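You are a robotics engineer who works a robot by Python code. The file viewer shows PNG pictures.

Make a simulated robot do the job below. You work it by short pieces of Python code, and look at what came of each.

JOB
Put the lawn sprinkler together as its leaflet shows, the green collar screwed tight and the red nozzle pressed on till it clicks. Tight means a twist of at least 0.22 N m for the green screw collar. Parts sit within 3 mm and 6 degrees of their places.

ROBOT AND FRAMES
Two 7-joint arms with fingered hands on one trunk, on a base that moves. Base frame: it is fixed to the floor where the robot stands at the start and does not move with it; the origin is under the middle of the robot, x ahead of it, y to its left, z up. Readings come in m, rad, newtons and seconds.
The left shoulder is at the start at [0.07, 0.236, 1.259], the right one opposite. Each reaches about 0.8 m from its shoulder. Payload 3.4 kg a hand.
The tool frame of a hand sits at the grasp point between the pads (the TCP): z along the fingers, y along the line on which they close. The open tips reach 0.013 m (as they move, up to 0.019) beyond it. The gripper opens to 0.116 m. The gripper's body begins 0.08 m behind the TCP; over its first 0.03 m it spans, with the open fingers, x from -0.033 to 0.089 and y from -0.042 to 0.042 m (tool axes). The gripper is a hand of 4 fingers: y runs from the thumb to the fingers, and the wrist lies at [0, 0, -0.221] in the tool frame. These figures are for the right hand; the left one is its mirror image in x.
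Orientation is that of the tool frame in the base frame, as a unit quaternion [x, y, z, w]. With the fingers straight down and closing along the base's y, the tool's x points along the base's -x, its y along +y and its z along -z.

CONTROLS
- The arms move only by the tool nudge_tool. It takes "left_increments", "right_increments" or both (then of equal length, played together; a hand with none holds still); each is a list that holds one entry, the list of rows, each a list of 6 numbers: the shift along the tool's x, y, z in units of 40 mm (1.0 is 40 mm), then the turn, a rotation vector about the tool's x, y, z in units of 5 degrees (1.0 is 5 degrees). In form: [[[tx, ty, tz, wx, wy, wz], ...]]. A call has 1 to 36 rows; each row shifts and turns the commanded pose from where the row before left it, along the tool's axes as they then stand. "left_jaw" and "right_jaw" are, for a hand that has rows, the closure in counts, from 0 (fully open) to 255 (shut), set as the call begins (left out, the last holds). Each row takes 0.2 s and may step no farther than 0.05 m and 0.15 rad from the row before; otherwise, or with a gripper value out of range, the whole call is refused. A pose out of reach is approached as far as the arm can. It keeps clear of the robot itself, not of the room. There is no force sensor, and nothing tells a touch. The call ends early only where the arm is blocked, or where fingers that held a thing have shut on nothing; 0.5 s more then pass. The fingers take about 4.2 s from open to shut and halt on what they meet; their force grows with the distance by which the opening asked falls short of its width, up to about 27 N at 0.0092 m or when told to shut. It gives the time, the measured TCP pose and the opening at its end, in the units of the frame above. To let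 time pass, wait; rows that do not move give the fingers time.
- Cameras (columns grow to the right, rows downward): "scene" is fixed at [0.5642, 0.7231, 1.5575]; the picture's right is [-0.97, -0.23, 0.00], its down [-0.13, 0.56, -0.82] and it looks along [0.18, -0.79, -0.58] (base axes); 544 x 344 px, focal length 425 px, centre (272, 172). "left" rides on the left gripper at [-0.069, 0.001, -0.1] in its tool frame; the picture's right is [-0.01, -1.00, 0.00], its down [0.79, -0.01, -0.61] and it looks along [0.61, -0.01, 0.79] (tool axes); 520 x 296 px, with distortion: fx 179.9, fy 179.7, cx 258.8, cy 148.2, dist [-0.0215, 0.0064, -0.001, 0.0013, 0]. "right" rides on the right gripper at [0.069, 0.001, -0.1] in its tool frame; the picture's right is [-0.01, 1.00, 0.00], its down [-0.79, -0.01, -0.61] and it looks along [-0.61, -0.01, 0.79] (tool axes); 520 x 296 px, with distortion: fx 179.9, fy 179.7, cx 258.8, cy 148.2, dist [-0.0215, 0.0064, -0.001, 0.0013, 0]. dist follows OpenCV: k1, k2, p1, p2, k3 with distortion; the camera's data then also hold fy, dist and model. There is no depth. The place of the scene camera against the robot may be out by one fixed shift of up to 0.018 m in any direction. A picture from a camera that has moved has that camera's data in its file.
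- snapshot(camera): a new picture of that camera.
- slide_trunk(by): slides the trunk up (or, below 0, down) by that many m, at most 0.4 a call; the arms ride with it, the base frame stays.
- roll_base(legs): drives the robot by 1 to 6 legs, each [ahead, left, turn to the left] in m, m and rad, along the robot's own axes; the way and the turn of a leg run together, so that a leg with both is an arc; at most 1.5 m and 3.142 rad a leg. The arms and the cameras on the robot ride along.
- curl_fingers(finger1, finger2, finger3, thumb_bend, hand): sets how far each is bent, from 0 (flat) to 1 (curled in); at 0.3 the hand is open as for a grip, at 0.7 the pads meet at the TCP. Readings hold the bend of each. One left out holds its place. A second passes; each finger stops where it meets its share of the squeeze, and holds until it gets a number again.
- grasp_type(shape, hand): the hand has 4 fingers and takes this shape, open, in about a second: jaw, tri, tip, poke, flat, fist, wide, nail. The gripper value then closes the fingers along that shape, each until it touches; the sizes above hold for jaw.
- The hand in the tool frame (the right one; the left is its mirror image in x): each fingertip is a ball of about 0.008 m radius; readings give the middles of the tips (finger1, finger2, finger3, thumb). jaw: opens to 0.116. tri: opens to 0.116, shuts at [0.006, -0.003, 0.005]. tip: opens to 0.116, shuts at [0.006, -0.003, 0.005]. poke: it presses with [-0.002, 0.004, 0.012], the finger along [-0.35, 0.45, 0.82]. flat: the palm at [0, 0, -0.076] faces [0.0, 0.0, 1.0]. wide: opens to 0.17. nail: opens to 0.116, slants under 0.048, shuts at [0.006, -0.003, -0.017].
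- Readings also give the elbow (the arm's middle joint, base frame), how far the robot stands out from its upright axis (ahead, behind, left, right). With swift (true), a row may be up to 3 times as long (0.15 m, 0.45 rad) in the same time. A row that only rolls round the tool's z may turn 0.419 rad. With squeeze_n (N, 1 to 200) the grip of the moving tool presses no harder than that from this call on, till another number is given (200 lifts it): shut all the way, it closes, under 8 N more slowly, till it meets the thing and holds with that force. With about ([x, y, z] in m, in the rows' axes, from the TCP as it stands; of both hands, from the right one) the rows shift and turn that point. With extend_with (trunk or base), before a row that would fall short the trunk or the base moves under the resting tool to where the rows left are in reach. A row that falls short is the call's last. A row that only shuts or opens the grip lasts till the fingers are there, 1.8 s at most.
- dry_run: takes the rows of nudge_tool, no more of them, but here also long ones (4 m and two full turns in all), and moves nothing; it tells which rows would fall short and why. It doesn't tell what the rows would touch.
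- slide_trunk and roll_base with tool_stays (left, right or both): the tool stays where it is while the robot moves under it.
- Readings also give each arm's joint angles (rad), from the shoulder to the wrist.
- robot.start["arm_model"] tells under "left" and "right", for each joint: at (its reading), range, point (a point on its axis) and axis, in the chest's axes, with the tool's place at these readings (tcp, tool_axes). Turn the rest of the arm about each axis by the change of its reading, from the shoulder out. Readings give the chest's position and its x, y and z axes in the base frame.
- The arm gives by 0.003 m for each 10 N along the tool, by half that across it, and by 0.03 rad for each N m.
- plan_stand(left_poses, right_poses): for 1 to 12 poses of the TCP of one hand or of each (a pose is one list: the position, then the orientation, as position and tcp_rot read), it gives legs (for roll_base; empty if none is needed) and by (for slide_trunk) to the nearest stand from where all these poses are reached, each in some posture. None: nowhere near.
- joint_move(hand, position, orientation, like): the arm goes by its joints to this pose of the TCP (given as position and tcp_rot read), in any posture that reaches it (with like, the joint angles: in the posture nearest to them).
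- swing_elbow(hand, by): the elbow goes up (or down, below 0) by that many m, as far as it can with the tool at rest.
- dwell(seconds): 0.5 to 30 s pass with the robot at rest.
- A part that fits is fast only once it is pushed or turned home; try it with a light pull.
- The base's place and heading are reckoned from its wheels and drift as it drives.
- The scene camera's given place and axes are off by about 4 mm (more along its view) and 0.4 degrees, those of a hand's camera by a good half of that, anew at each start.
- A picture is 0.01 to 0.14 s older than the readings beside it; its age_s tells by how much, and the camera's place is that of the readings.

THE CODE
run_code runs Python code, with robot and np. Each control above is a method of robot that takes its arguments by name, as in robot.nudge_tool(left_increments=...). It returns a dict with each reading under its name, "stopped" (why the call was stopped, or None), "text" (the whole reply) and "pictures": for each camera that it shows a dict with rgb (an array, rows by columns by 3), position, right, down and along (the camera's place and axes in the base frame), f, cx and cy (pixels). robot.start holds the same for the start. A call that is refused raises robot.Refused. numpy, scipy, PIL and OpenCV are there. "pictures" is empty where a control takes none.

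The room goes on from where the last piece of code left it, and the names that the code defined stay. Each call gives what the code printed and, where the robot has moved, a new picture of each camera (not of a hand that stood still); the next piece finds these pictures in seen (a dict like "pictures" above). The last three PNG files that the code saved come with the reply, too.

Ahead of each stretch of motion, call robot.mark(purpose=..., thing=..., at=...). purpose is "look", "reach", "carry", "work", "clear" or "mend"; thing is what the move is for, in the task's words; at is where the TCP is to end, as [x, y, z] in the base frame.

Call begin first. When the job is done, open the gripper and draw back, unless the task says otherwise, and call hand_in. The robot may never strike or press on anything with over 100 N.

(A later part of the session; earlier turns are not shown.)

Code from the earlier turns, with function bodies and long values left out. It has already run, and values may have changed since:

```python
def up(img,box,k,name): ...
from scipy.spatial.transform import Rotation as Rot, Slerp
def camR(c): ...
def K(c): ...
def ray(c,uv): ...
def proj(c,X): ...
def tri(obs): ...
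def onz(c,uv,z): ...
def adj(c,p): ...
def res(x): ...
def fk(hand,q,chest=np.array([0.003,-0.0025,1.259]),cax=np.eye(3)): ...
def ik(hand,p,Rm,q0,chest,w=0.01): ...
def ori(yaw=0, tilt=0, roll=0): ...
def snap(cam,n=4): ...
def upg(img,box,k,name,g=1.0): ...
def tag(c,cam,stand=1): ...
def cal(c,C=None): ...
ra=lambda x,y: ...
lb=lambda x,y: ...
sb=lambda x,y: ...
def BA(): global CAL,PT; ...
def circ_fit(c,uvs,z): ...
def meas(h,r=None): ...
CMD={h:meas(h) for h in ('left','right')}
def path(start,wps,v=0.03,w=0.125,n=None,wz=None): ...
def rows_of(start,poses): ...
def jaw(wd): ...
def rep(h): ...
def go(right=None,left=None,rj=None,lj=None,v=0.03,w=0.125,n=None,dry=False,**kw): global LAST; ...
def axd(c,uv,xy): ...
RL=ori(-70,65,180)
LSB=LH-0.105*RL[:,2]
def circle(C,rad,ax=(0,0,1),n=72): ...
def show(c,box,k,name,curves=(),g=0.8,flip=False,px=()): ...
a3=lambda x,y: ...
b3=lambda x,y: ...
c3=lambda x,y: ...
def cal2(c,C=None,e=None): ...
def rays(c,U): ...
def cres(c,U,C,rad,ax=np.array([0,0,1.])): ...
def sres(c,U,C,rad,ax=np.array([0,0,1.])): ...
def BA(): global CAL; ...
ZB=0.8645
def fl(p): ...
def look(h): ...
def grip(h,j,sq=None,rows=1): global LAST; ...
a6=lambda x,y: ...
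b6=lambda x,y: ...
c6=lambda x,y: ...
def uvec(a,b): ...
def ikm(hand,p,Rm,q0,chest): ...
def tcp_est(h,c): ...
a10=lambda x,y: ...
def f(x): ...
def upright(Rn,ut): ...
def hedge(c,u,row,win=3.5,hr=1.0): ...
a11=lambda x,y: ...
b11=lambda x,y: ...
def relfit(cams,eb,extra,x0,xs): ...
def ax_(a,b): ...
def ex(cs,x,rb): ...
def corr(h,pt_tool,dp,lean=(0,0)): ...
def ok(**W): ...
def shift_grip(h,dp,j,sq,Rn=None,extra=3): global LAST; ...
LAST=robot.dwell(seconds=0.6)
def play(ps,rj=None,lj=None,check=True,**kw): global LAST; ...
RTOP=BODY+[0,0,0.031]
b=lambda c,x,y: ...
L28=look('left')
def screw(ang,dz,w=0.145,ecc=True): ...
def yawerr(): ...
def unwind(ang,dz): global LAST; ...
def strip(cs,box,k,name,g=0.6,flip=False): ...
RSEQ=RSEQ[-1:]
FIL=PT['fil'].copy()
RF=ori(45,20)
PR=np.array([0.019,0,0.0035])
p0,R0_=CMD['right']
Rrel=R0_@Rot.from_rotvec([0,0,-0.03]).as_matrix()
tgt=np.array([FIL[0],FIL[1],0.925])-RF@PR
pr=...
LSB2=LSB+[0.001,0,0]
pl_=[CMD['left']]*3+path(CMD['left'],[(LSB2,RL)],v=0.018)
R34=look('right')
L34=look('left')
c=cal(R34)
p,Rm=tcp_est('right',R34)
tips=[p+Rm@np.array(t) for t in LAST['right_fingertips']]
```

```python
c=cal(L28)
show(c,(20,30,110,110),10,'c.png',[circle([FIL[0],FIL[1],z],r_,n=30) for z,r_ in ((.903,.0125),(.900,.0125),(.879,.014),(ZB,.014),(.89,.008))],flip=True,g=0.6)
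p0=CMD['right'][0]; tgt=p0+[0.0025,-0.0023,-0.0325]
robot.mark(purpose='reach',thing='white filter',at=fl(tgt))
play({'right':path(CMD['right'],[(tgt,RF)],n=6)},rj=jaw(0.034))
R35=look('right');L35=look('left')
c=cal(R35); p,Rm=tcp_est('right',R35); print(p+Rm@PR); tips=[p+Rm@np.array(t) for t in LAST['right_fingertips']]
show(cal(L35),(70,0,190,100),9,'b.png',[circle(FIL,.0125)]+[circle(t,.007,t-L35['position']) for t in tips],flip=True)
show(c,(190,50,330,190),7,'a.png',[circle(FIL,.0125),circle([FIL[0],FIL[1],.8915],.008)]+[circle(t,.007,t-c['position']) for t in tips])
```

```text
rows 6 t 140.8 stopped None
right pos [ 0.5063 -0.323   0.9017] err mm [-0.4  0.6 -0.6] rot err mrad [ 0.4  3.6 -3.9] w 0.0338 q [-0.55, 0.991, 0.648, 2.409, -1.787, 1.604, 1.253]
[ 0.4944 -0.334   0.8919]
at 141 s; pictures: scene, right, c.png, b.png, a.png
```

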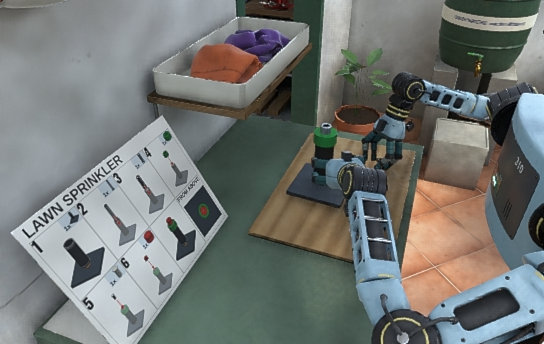

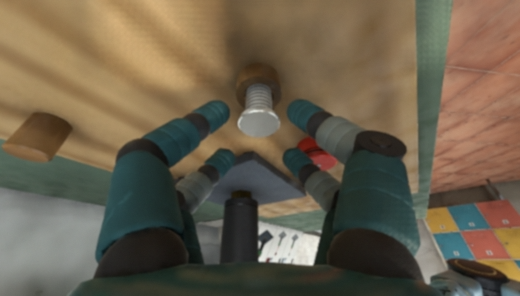

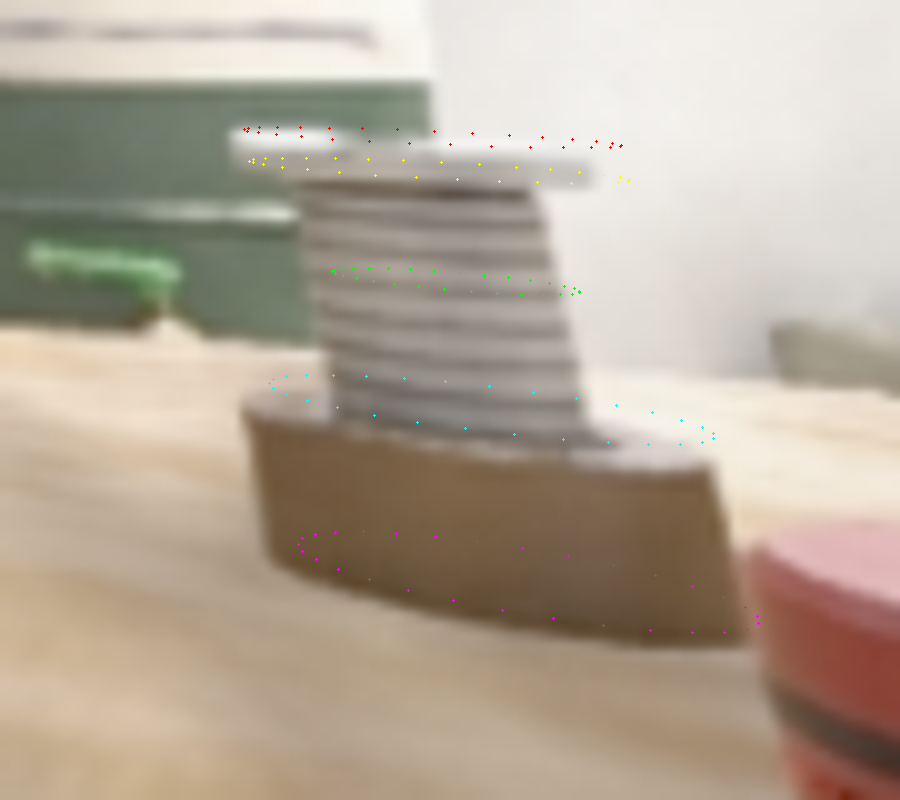

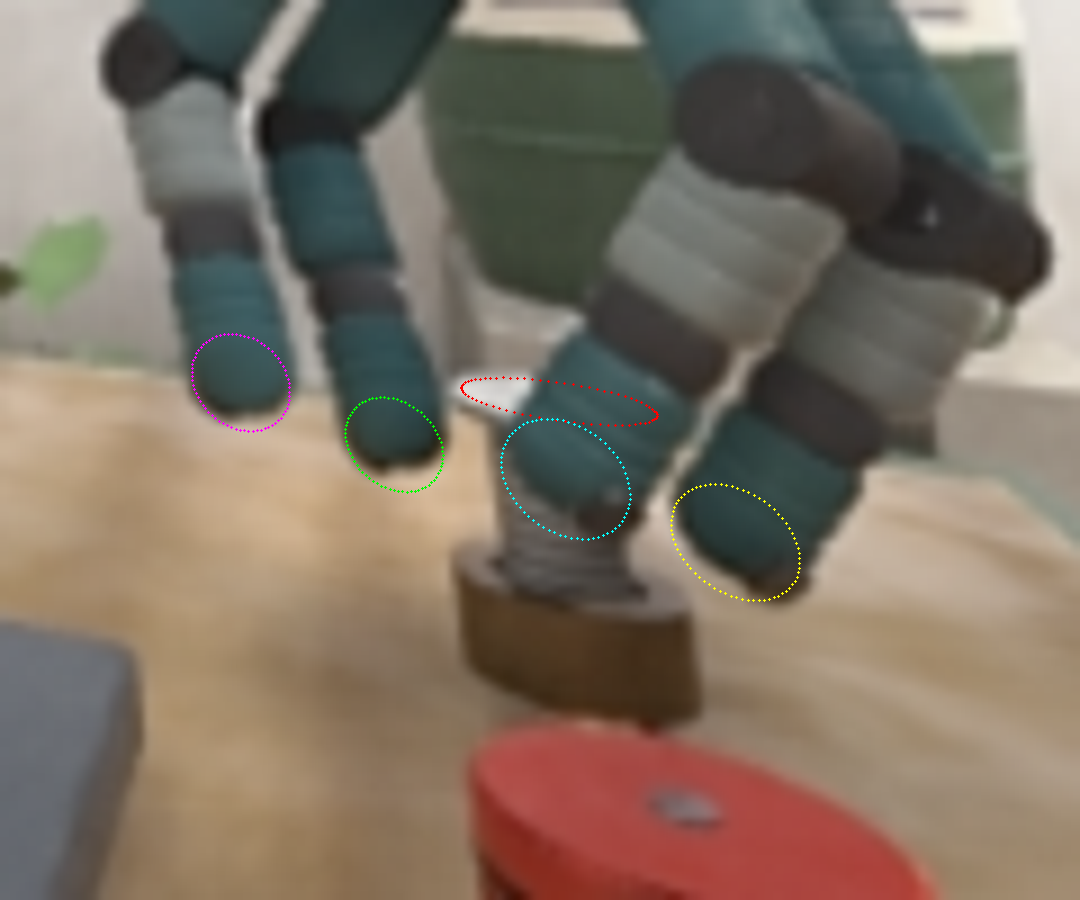

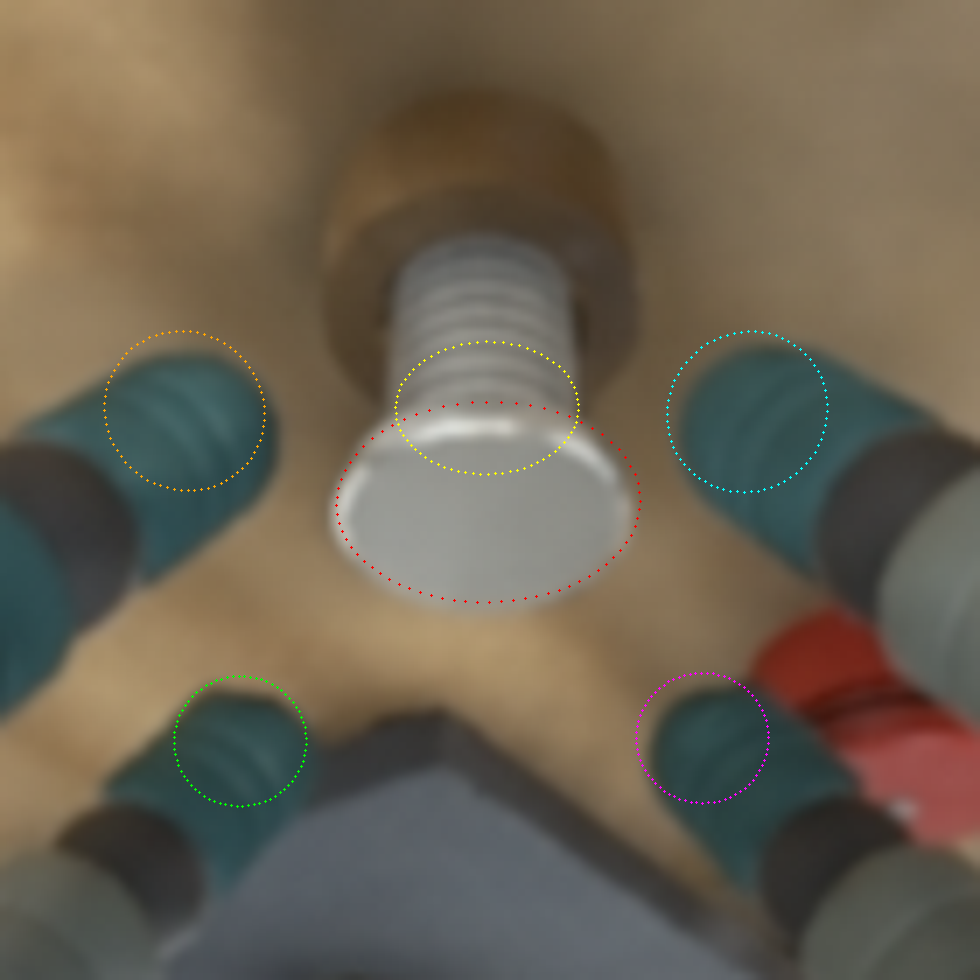

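```python
hf=uvec(np.radians(45),0)
shift_grip('right',0.0013*hf-0.0003*RF[:,1]+[0,0,-0.0035],255,10,extra=8)
R36=look('right');L36=look('left')
c=cal(R36)
show(cal(L36),(70,0,190,100),9,'b.png',flip=True)
show(c,(190,50,330,190),7,'a.png')
```

```text
t 143.1 None [[0.0199, 0.0141, 0.0048], [-0.0191, 0.0059, 0.0038], [-0.0197, -0.0049, 0.0045], [0.0196, -0.0128, 0.0042]] [0.66, 0.71, 0.71, 0.66]
right pos [ 0.5074 -0.3212  0.8972] err mm [-0.4  1.7 -1.6] rot err mrad [ 0.4  3.6 -3.9] w 0.0079 q [-0.552, 0.993, 0.634, 2.403, -1.796, 1.593, 1.251]
at 143 s; pictures: scene, right, b.png, a.png
```

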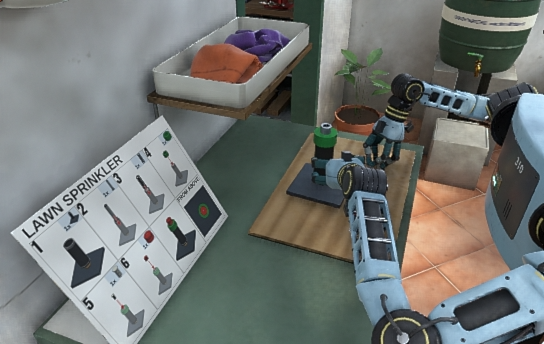

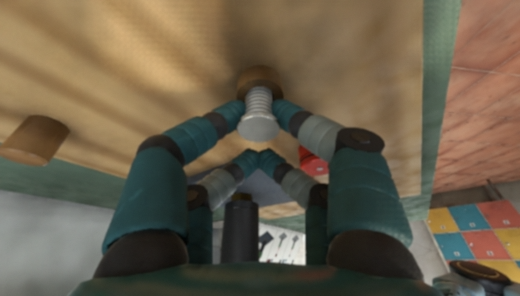

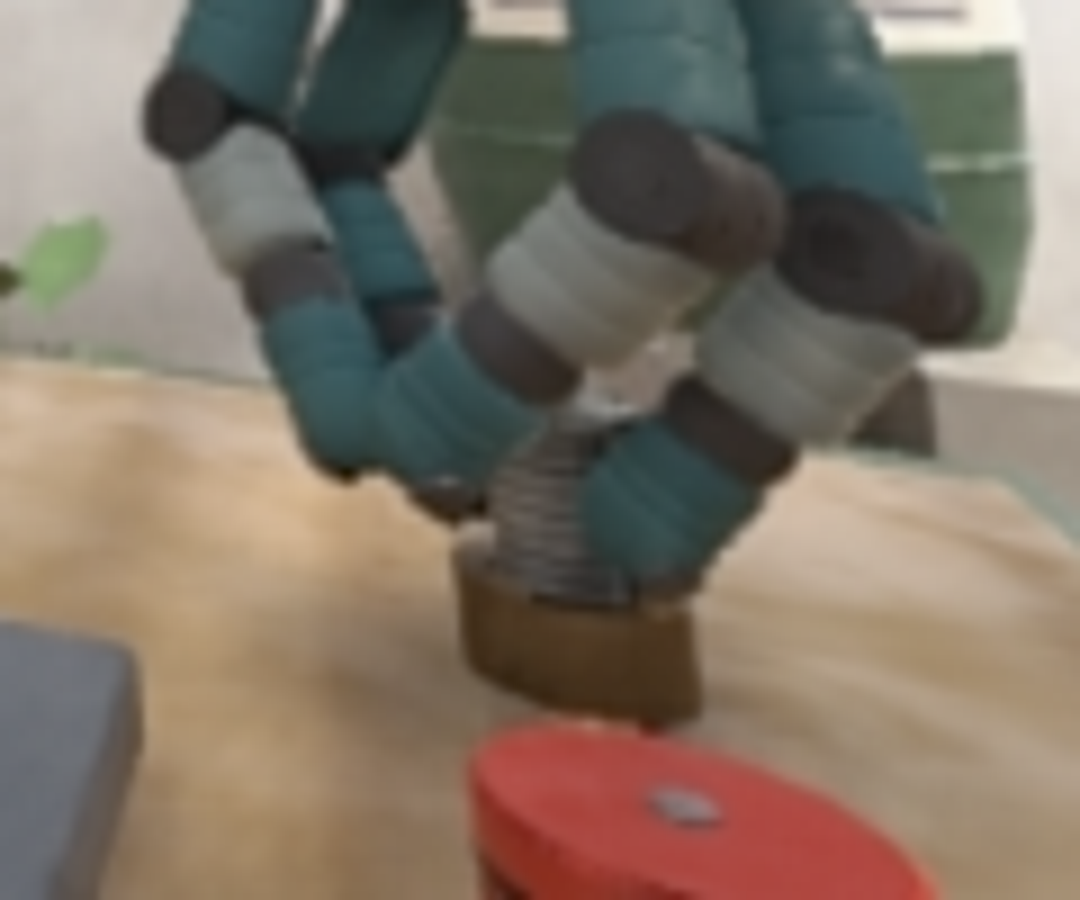

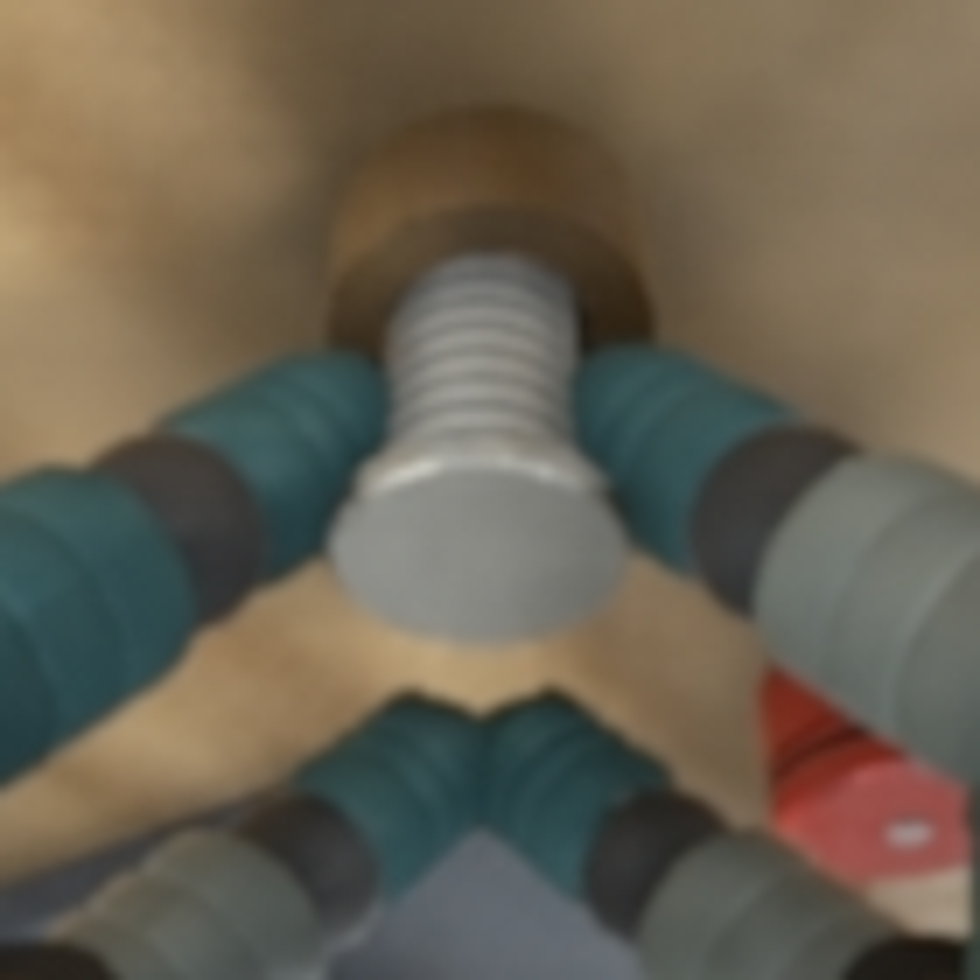

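```python
GF=CMD['right'][0].copy(); tgt=GF+[0,0,0.025]
robot.mark(purpose='carry',thing='white filter out of its cup',at=fl(tgt))
play({'right':path(CMD['right'],[(tgt,RF)],n=5)}); print(LAST['right_fingertips'])
R37=look('right');L37=look('left')
show(cal(L37),(70,0,190,100),9,'b.png',flip=True)
strip([R36,R37],(220,60,300,160),8,'a.png',g=0.9)
```

```text
rows 5 t 144.6 stopped None
right pos [ 0.5064 -0.3227  0.9231] err mm [-1.4  0.2 -0.7] rot err mrad [ 0.4  3.6 -3.9] w 0.008 q [-0.504, 1.028, 0.677, 2.409, -1.726, 1.649, 1.288]
[[0.0199, 0.0141, 0.0048], [-0.0191, 0.0059, 0.0038], [-0.0197, -0.0049, 0.0045], [0.0196, -0.0128, 0.0042]]
at 145 s; pictures: scene, right, b.png, a.png
```

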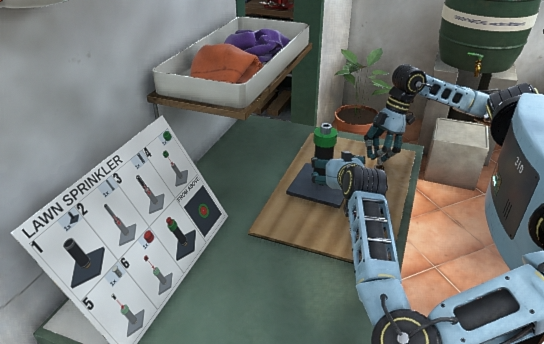

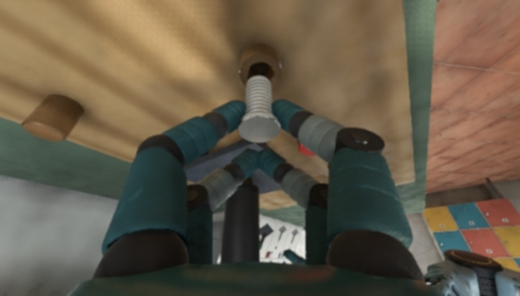

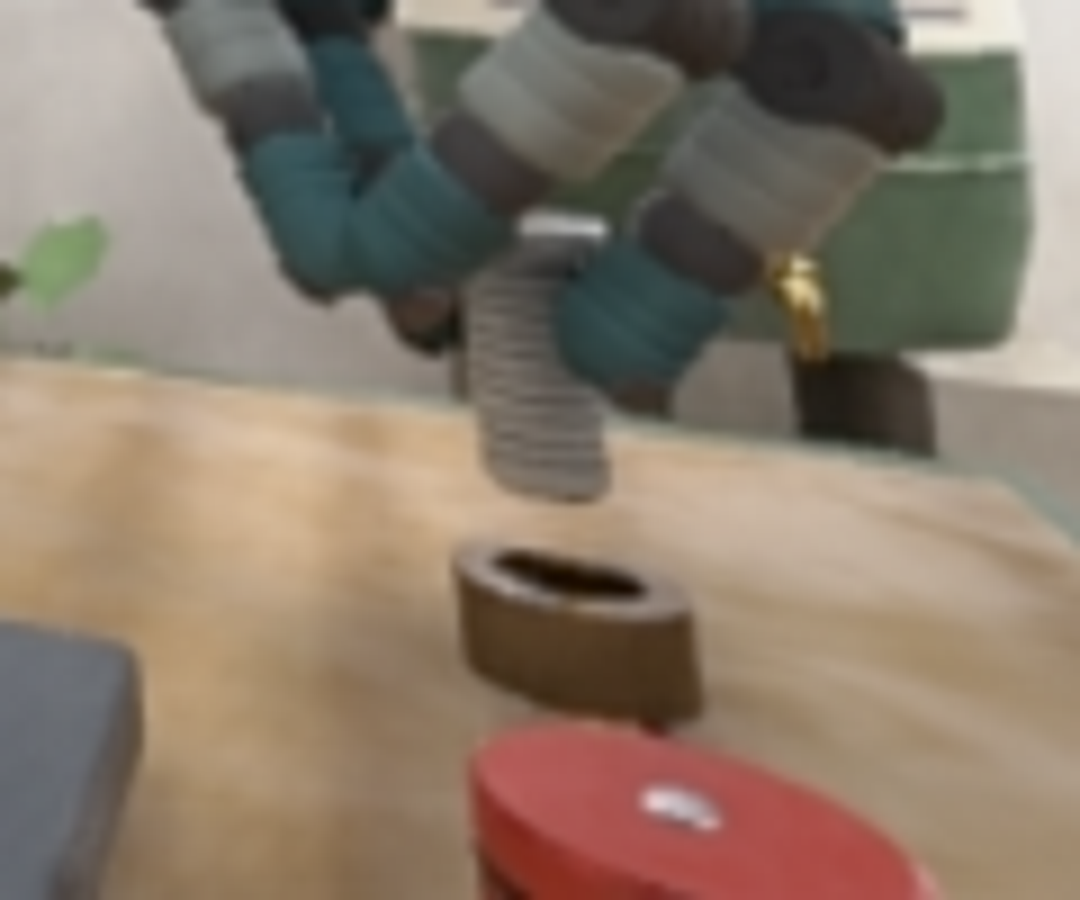

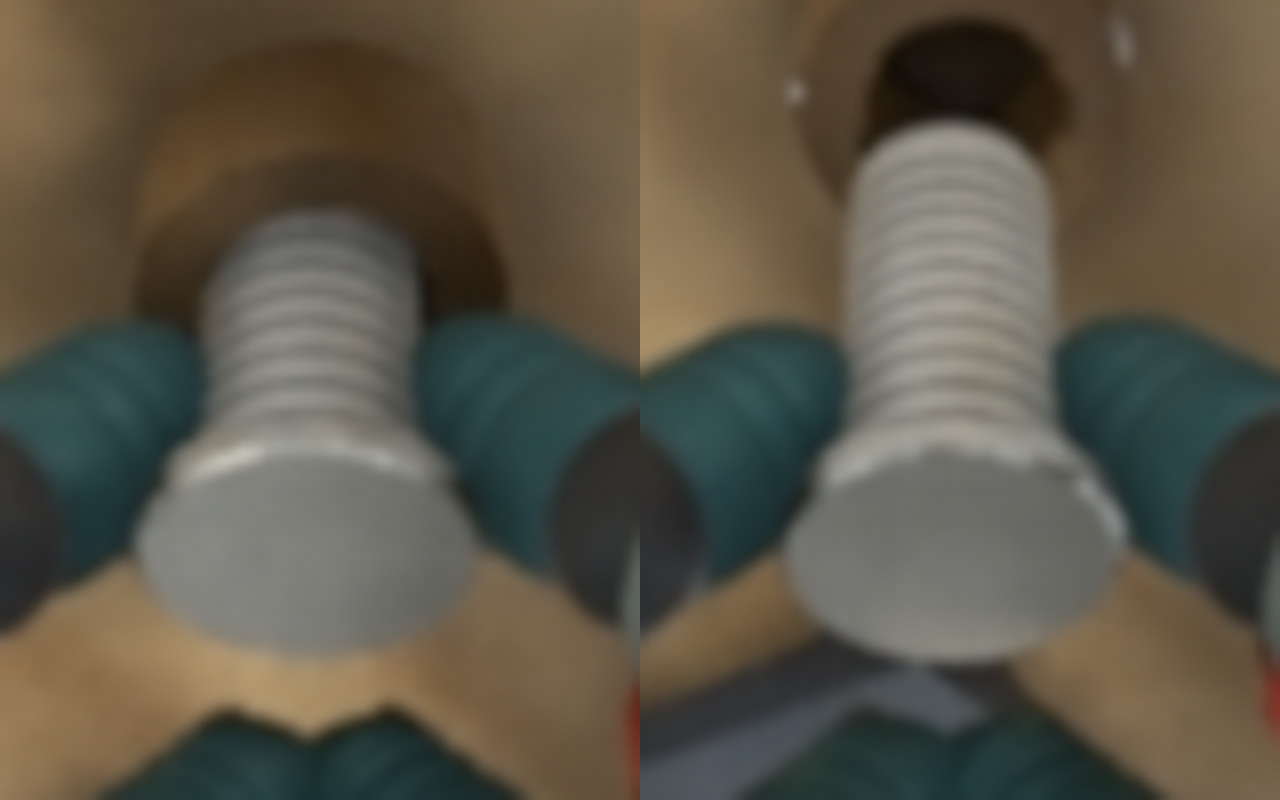

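```python
RF2=ori(20,20); g=CMD['right'][0].copy(); tgt=np.array([0.6452,-0.2215,1.0875])-RF2@PR
wp=[((0.55,-0.295,1.045),ori(35,20)),(tgt+[-0.025,-0.015,0.012],ori(22,20)),(tgt,RF2)]
robot.mark(purpose='carry',thing='white filter into the riser',at=fl(tgt))
play({'right':path(CMD['right'],wp,v=0.02)}); print(LAST['right_fingertips'])
R38=look('right');L38=look('left')
show(cal(L38),(225,160,295,230),14,'b.png',[[RTOP+[0,0,z] for z in np.arange(-.02,.05,.002)]],flip=True)
show(cal(R38),(215,40,305,155),10,'a.png',[[RTOP+[0,0,z] for z in np.arange(-.02,.05,.002)]])
```

```text
rows 17 t 148.6 stopped None
right pos [ 0.6609 -0.2139  1.0971] err mm [ 0.   1.9 -0.2] rot err mrad [-1.2 -2.1 -4.4] w 0.0065 q [-0.492, 2.307, 0.775, 1.861, -1.065, 1.189, 1.979]
[[0.0199, 0.0141, 0.0048], [-0.0191, 0.0059, 0.0038], [-0.0197, -0.0049, 0.0045], [0.0181, -0.013, 0.0052]]
at 149 s; pictures: scene, right, b.png, a.png
```

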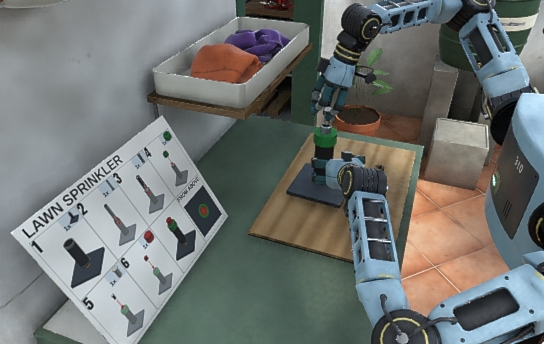

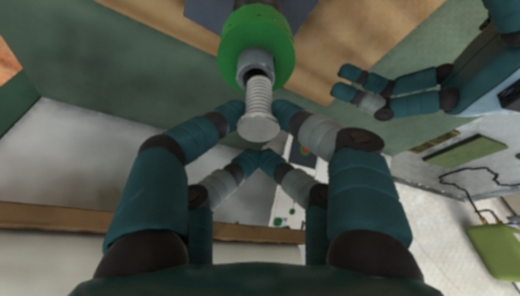

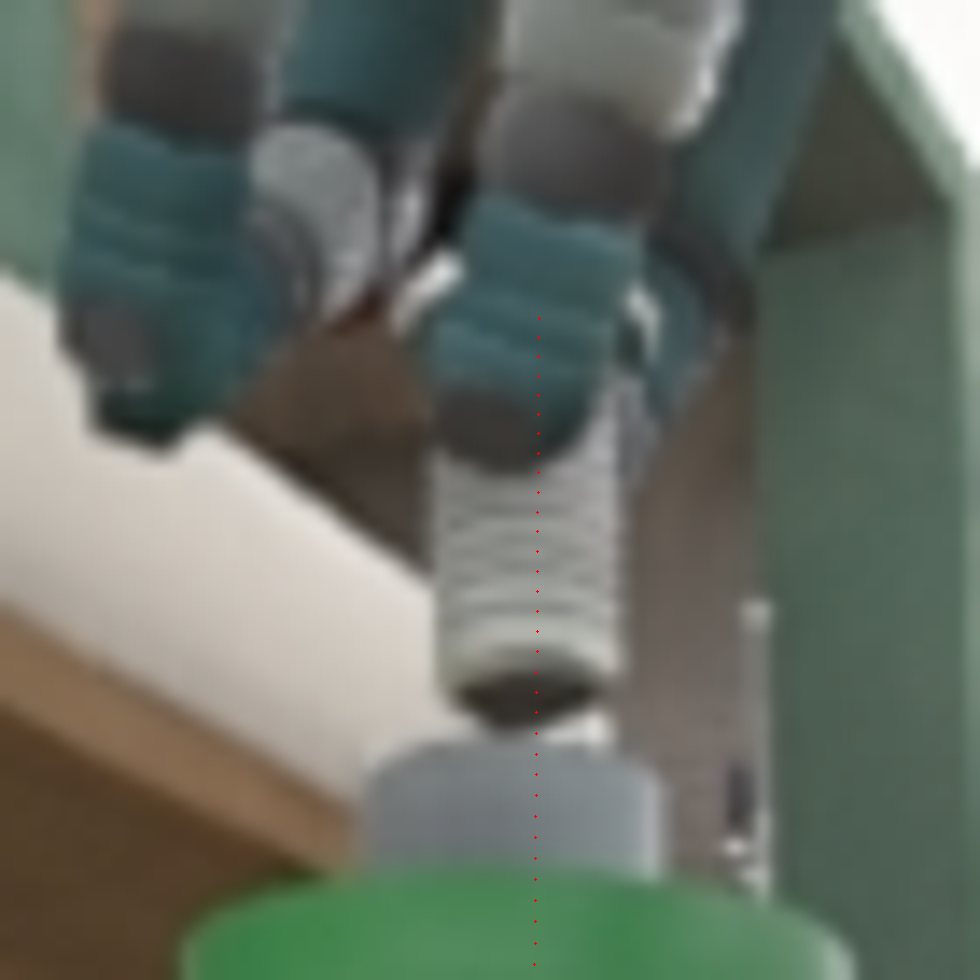

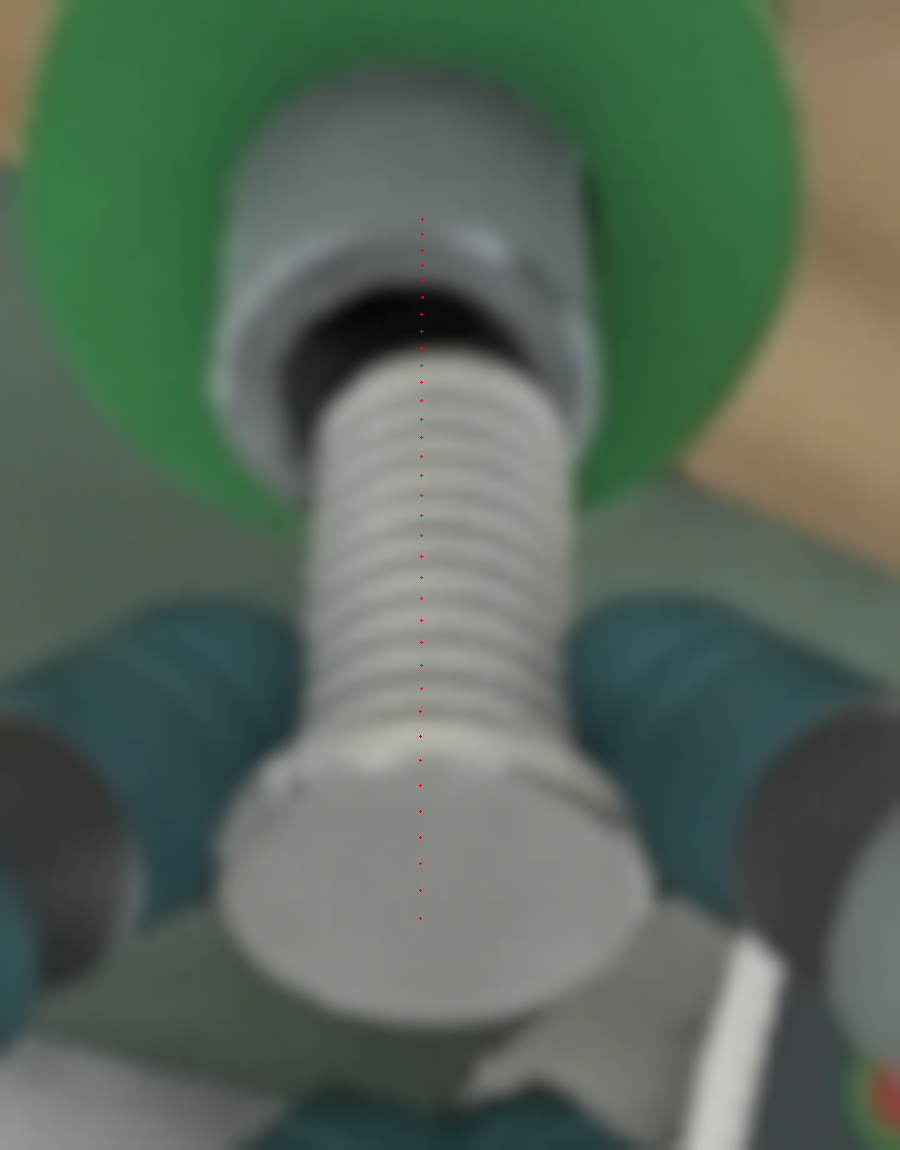

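```python
FT=PR+RF2.T@np.array([0,0,-0.025])
p1,Rn=corr('right',FT,[0.0020,-0.0020,-0.0075],(0.012,-0.009))
go(right=[(p1,Rn)],n=3)
R39=look('right');L39=look('left')
show(cal(L39),(225,160,295,230),14,'b.png',[[RTOP+[0,0,z] for z in np.arange(-.02,.05,.002)]],flip=True)
show(cal(R39),(215,40,305,155),10,'a.png',[[RTOP+[0,0,z] for z in np.arange(-.02,.05,.002)]])
```

```text
rows 3 t 149.6 stopped None
right pos [ 0.6615 -0.2154  1.0894] err mm [-0.9  2.1 -0.5] rot err mrad [ 3.1 -1.3 -1.5] w 0.0065 q [-0.49, 2.3, 0.759, 1.881, -1.089, 1.168, 1.99]
at 150 s; pictures: scene, right, b.png, a.png
```

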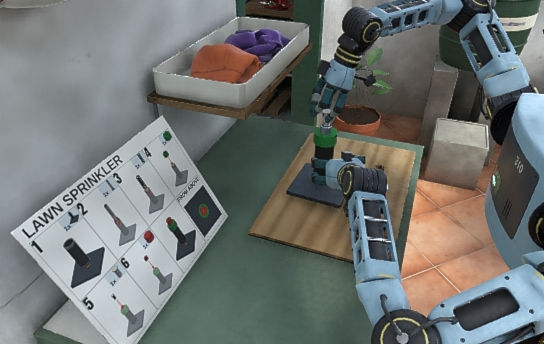

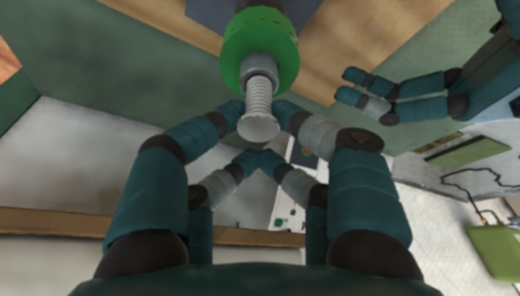

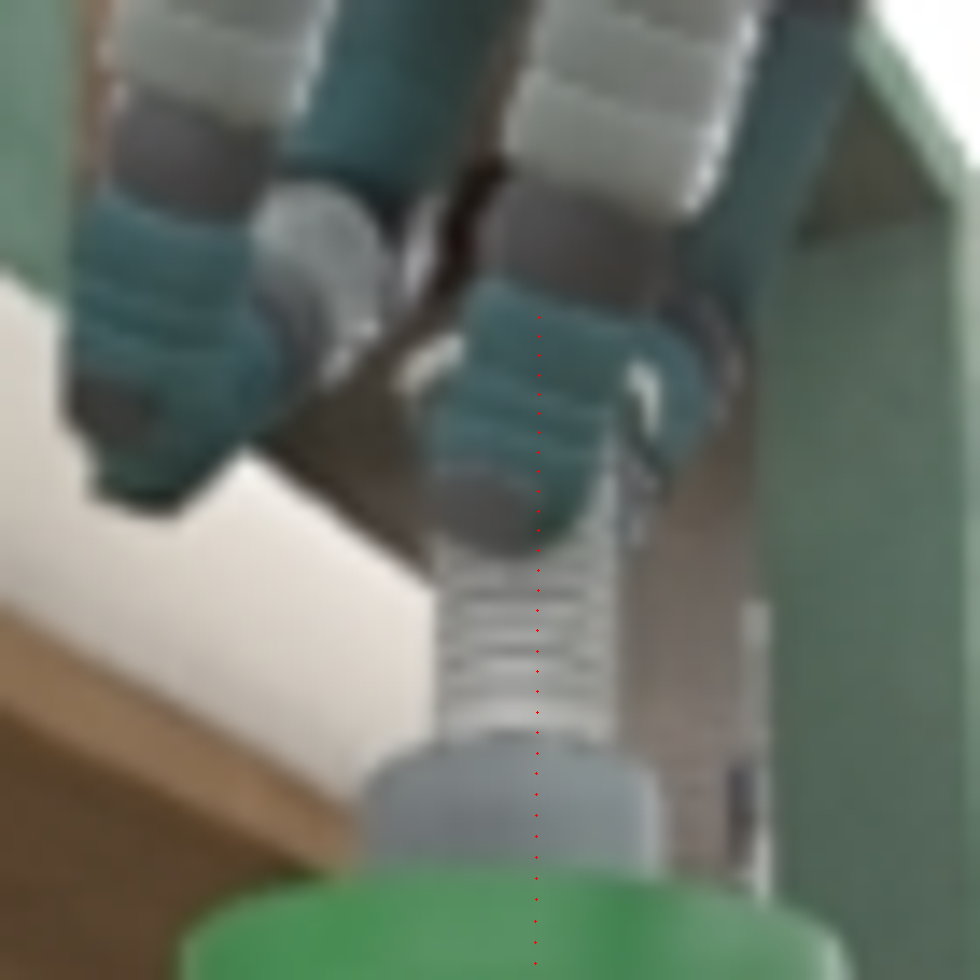

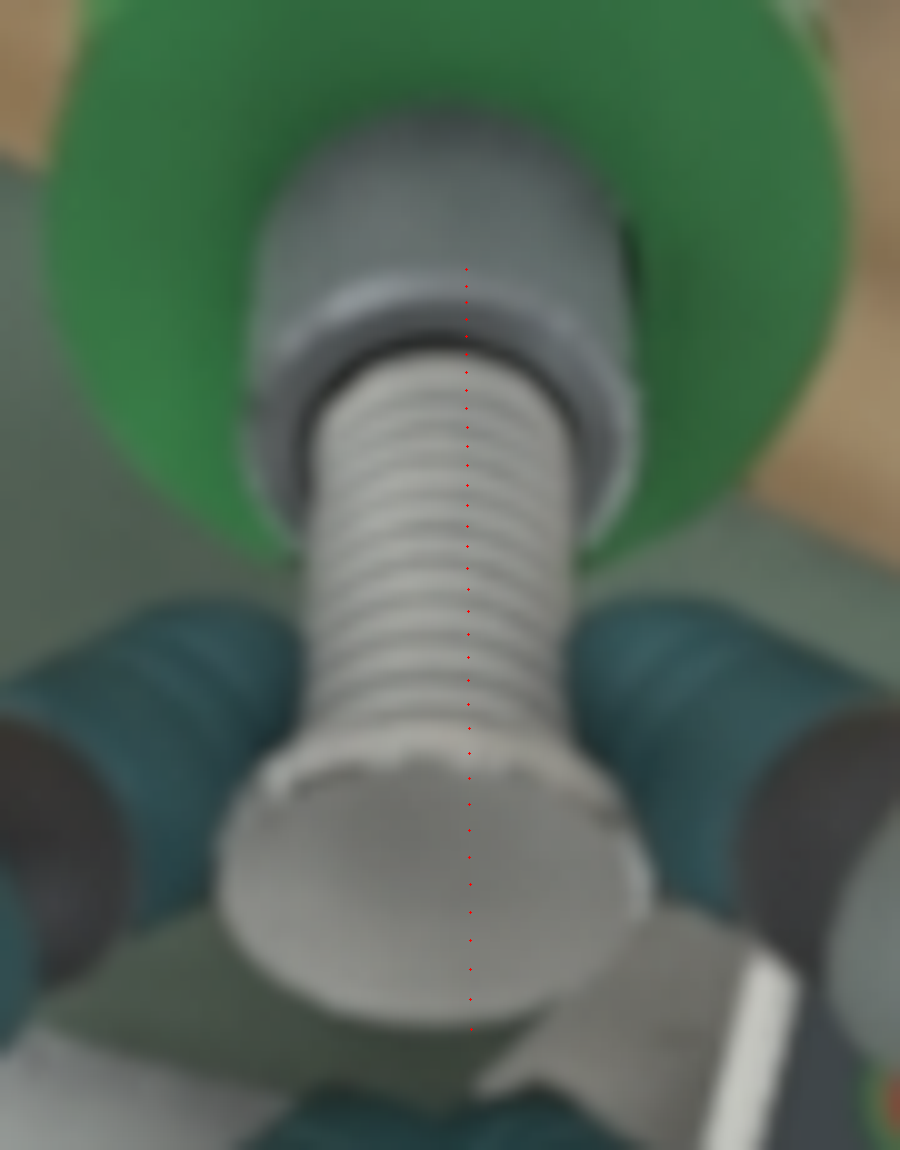

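```python
h20=uvec(np.radians(20),0)
go(right=[(CMD['right'][0]+0.0011*h20+[0,0,-0.001],CMD['right'][1])],n=1)
R40=look('right');L40=look('left')
strip([L39,L40],(235,165,285,215),14,'b.png',g=0.8,flip=True)
strip([R39,R40],(225,50,295,120),10,'a.png',g=0.8)
b=lambda c,x,y:hedge(c,295-x/14,230-y/14,1.8)[0]
for c in (L39,L40): print([(y,round((b(c,x0,y)+b(c,x1,y))/2,2)) for x0,x1,y in [(430,612,640),(430,612,690),(367,664,810),(367,664,845)]])
```

```text
rows 1 t 150.2 stopped None
right pos [ 0.6628 -0.2155  1.0884] err mm [-0.7  1.6 -0.5] rot err mrad [ 4.7  0.9 -1.1] w 0.0065 q [-0.496, 2.304, 0.759, 1.876, -1.089, 1.164, 1.986]
[(640, 257.5), (690, 257.49), (810, 258.54), (845, 258.43)]
[(640, 258.39), (690, 258.47), (810, 258.93), (845, 258.68)]
at 150 s; pictures: scene, b.png, a.png
```

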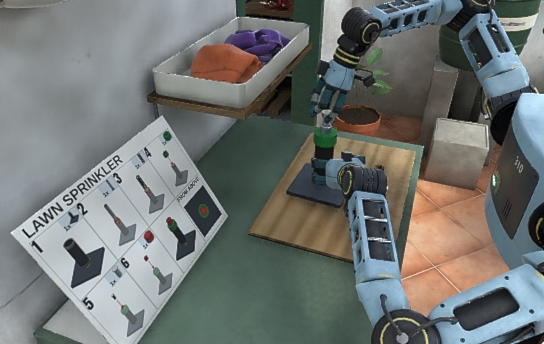

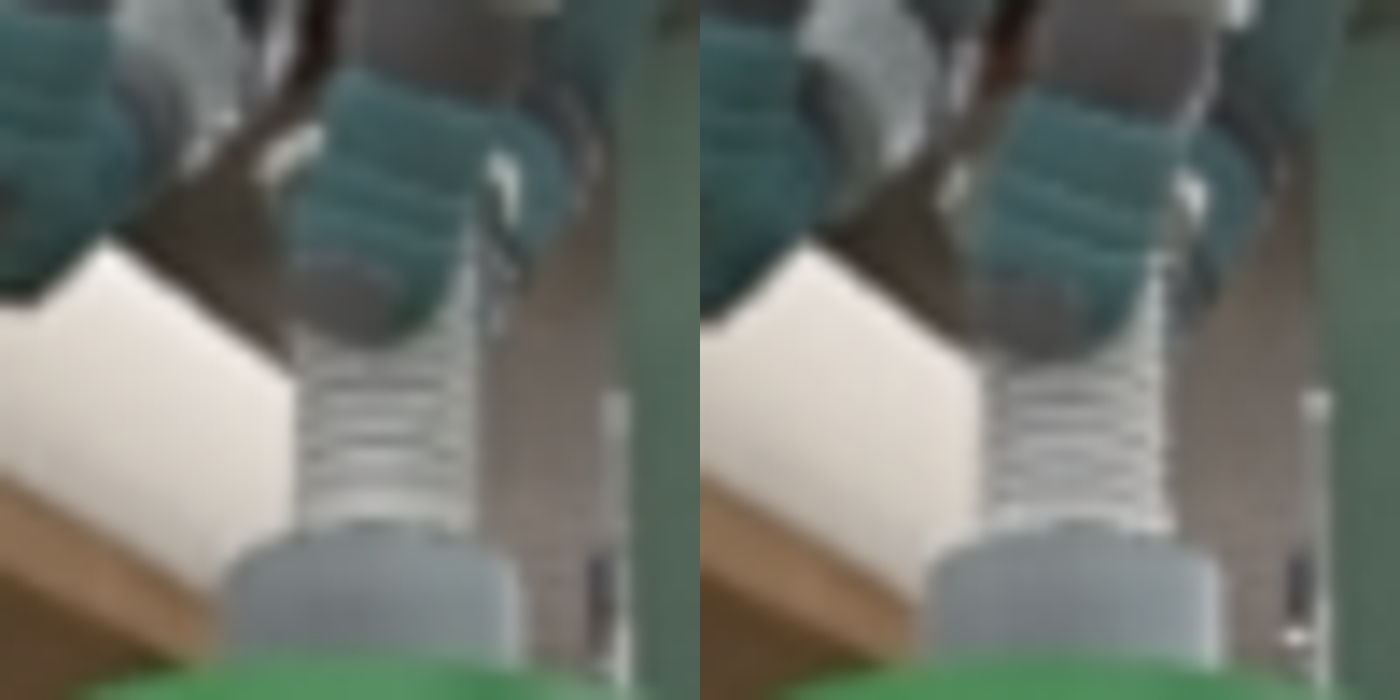

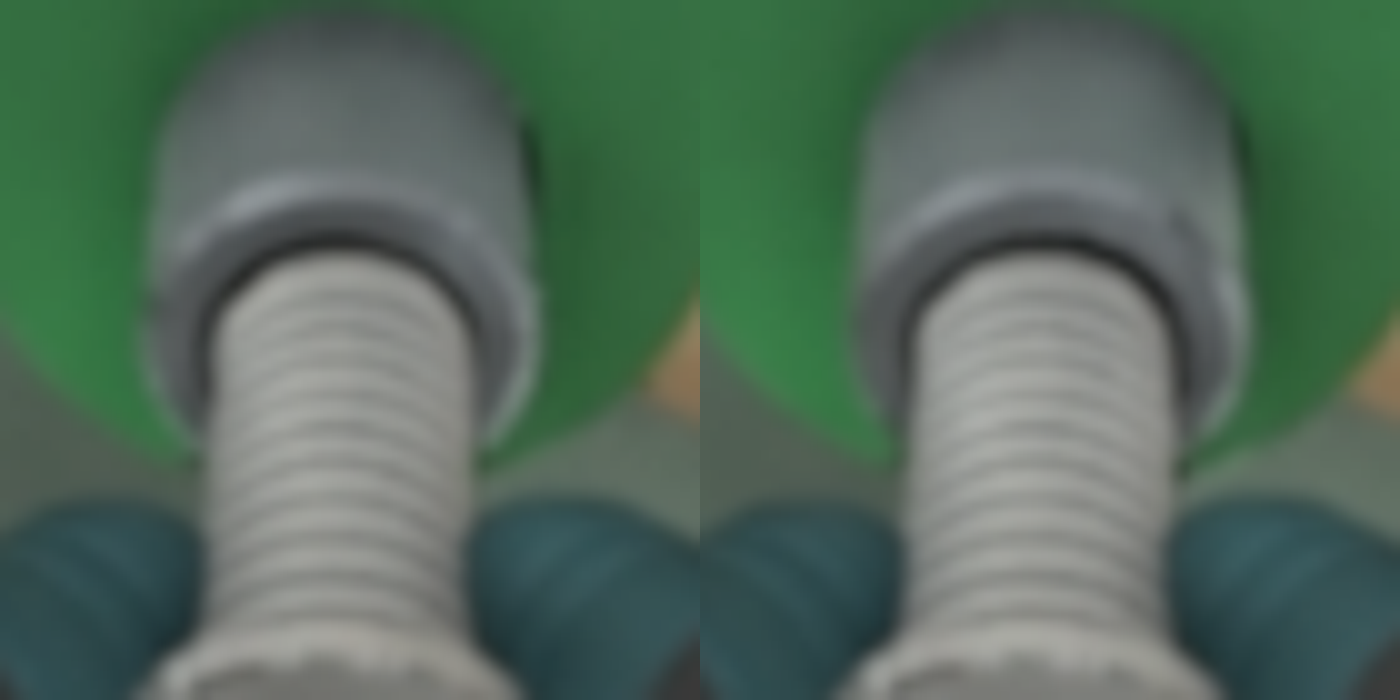

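```python
tgt=CMD['right'][0]+0.0001*h20+[0,0,-0.018]
robot.mark(purpose='carry',thing='white filter into the riser',at=fl(tgt))
go(right=[(tgt,CMD['right'][1])],v=0.003); print(LAST['right_fingertips'])
R41=look('right');L41=look('left')
show(L41,(225,150,295,220),12,'b.png',flip=True)
show(R41,(215,40,305,155),8,'a.png')
```

```text
rows 9 t 152.4 stopped None
right pos [ 0.6621 -0.2155  1.0716] err mm [-1.5  1.6  0.7] rot err mrad [4.3 0.9 0.9] w 0.0067 q [-0.524, 2.29, 0.752, 1.904, -1.127, 1.133, 2.009]
[[0.0199, 0.0141, 0.0048], [-0.0191, 0.0059, 0.0038], [-0.0197, -0.0049, 0.0045], [0.0181, -0.013, 0.0052]]
at 152 s; pictures: scene, right, b.png, a.png
```

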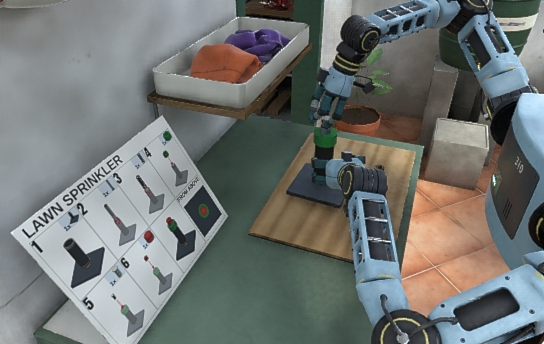

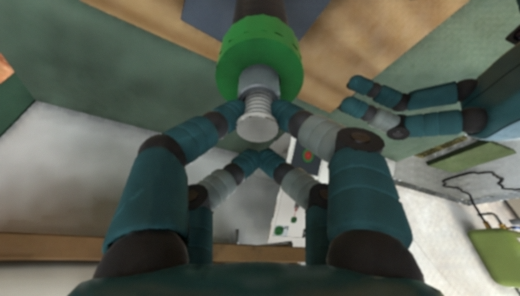

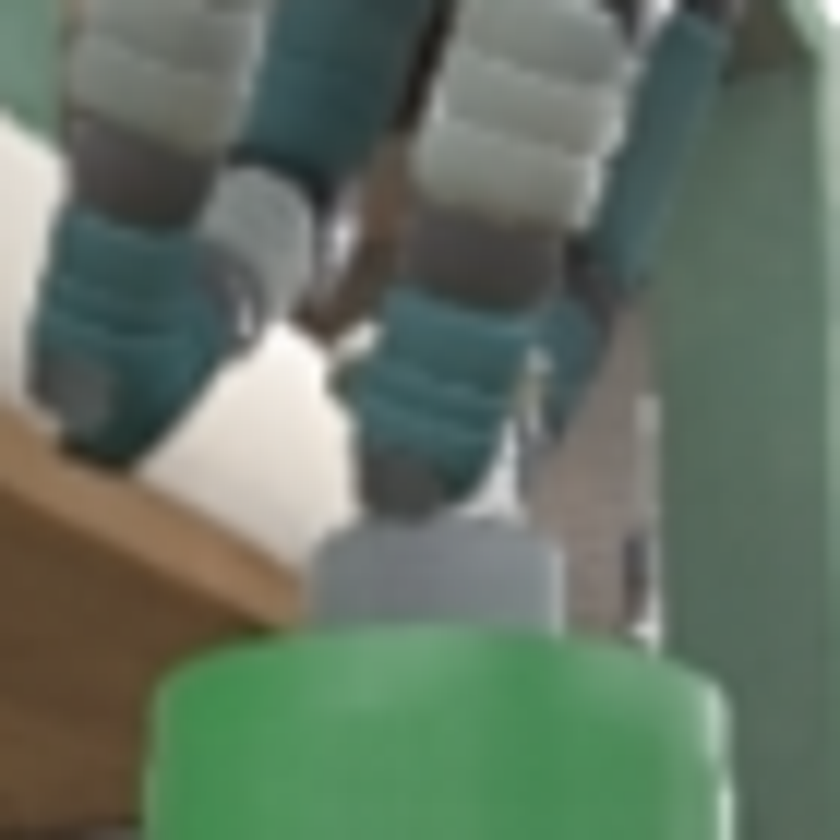

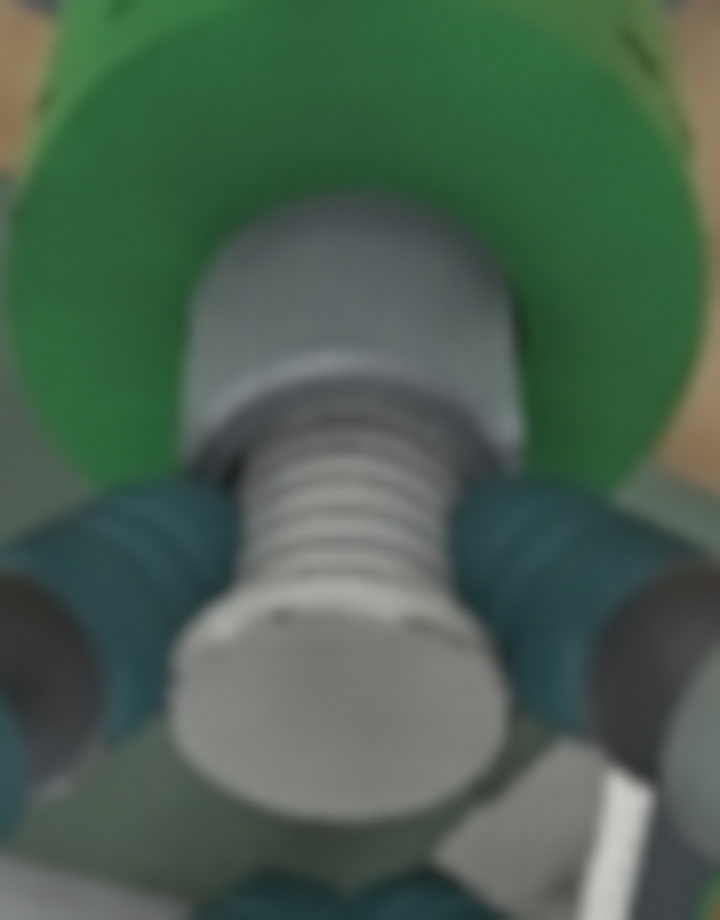

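```python
robot.mark(purpose='clear',thing='white filter',at=fl(CMD['right'][0]))
grip('right',jaw(0.044))
R42=look('right');L42=look('left')
show(L42,(225,150,295,220),12,'b.png',flip=True)
show(R42,(215,40,305,155),8,'a.png')
```

```text
t 153.6 None [[0.0188, 0.0313, 0.0041], [-0.0187, 0.0298, 0.0038], [-0.0195, -0.0291, 0.0052], [0.0191, -0.0299, 0.0039]] [0.54, 0.55, 0.55, 0.54]
right pos [ 0.6634 -0.2164  1.0706] err mm [-0.2  0.7 -0.3] rot err mrad [4.3 0.9 0.9] w 0.0449 q [-0.524, 2.288, 0.749, 1.909, -1.131, 1.129, 2.011]
at 154 s; pictures: scene, right, b.png, a.png
```

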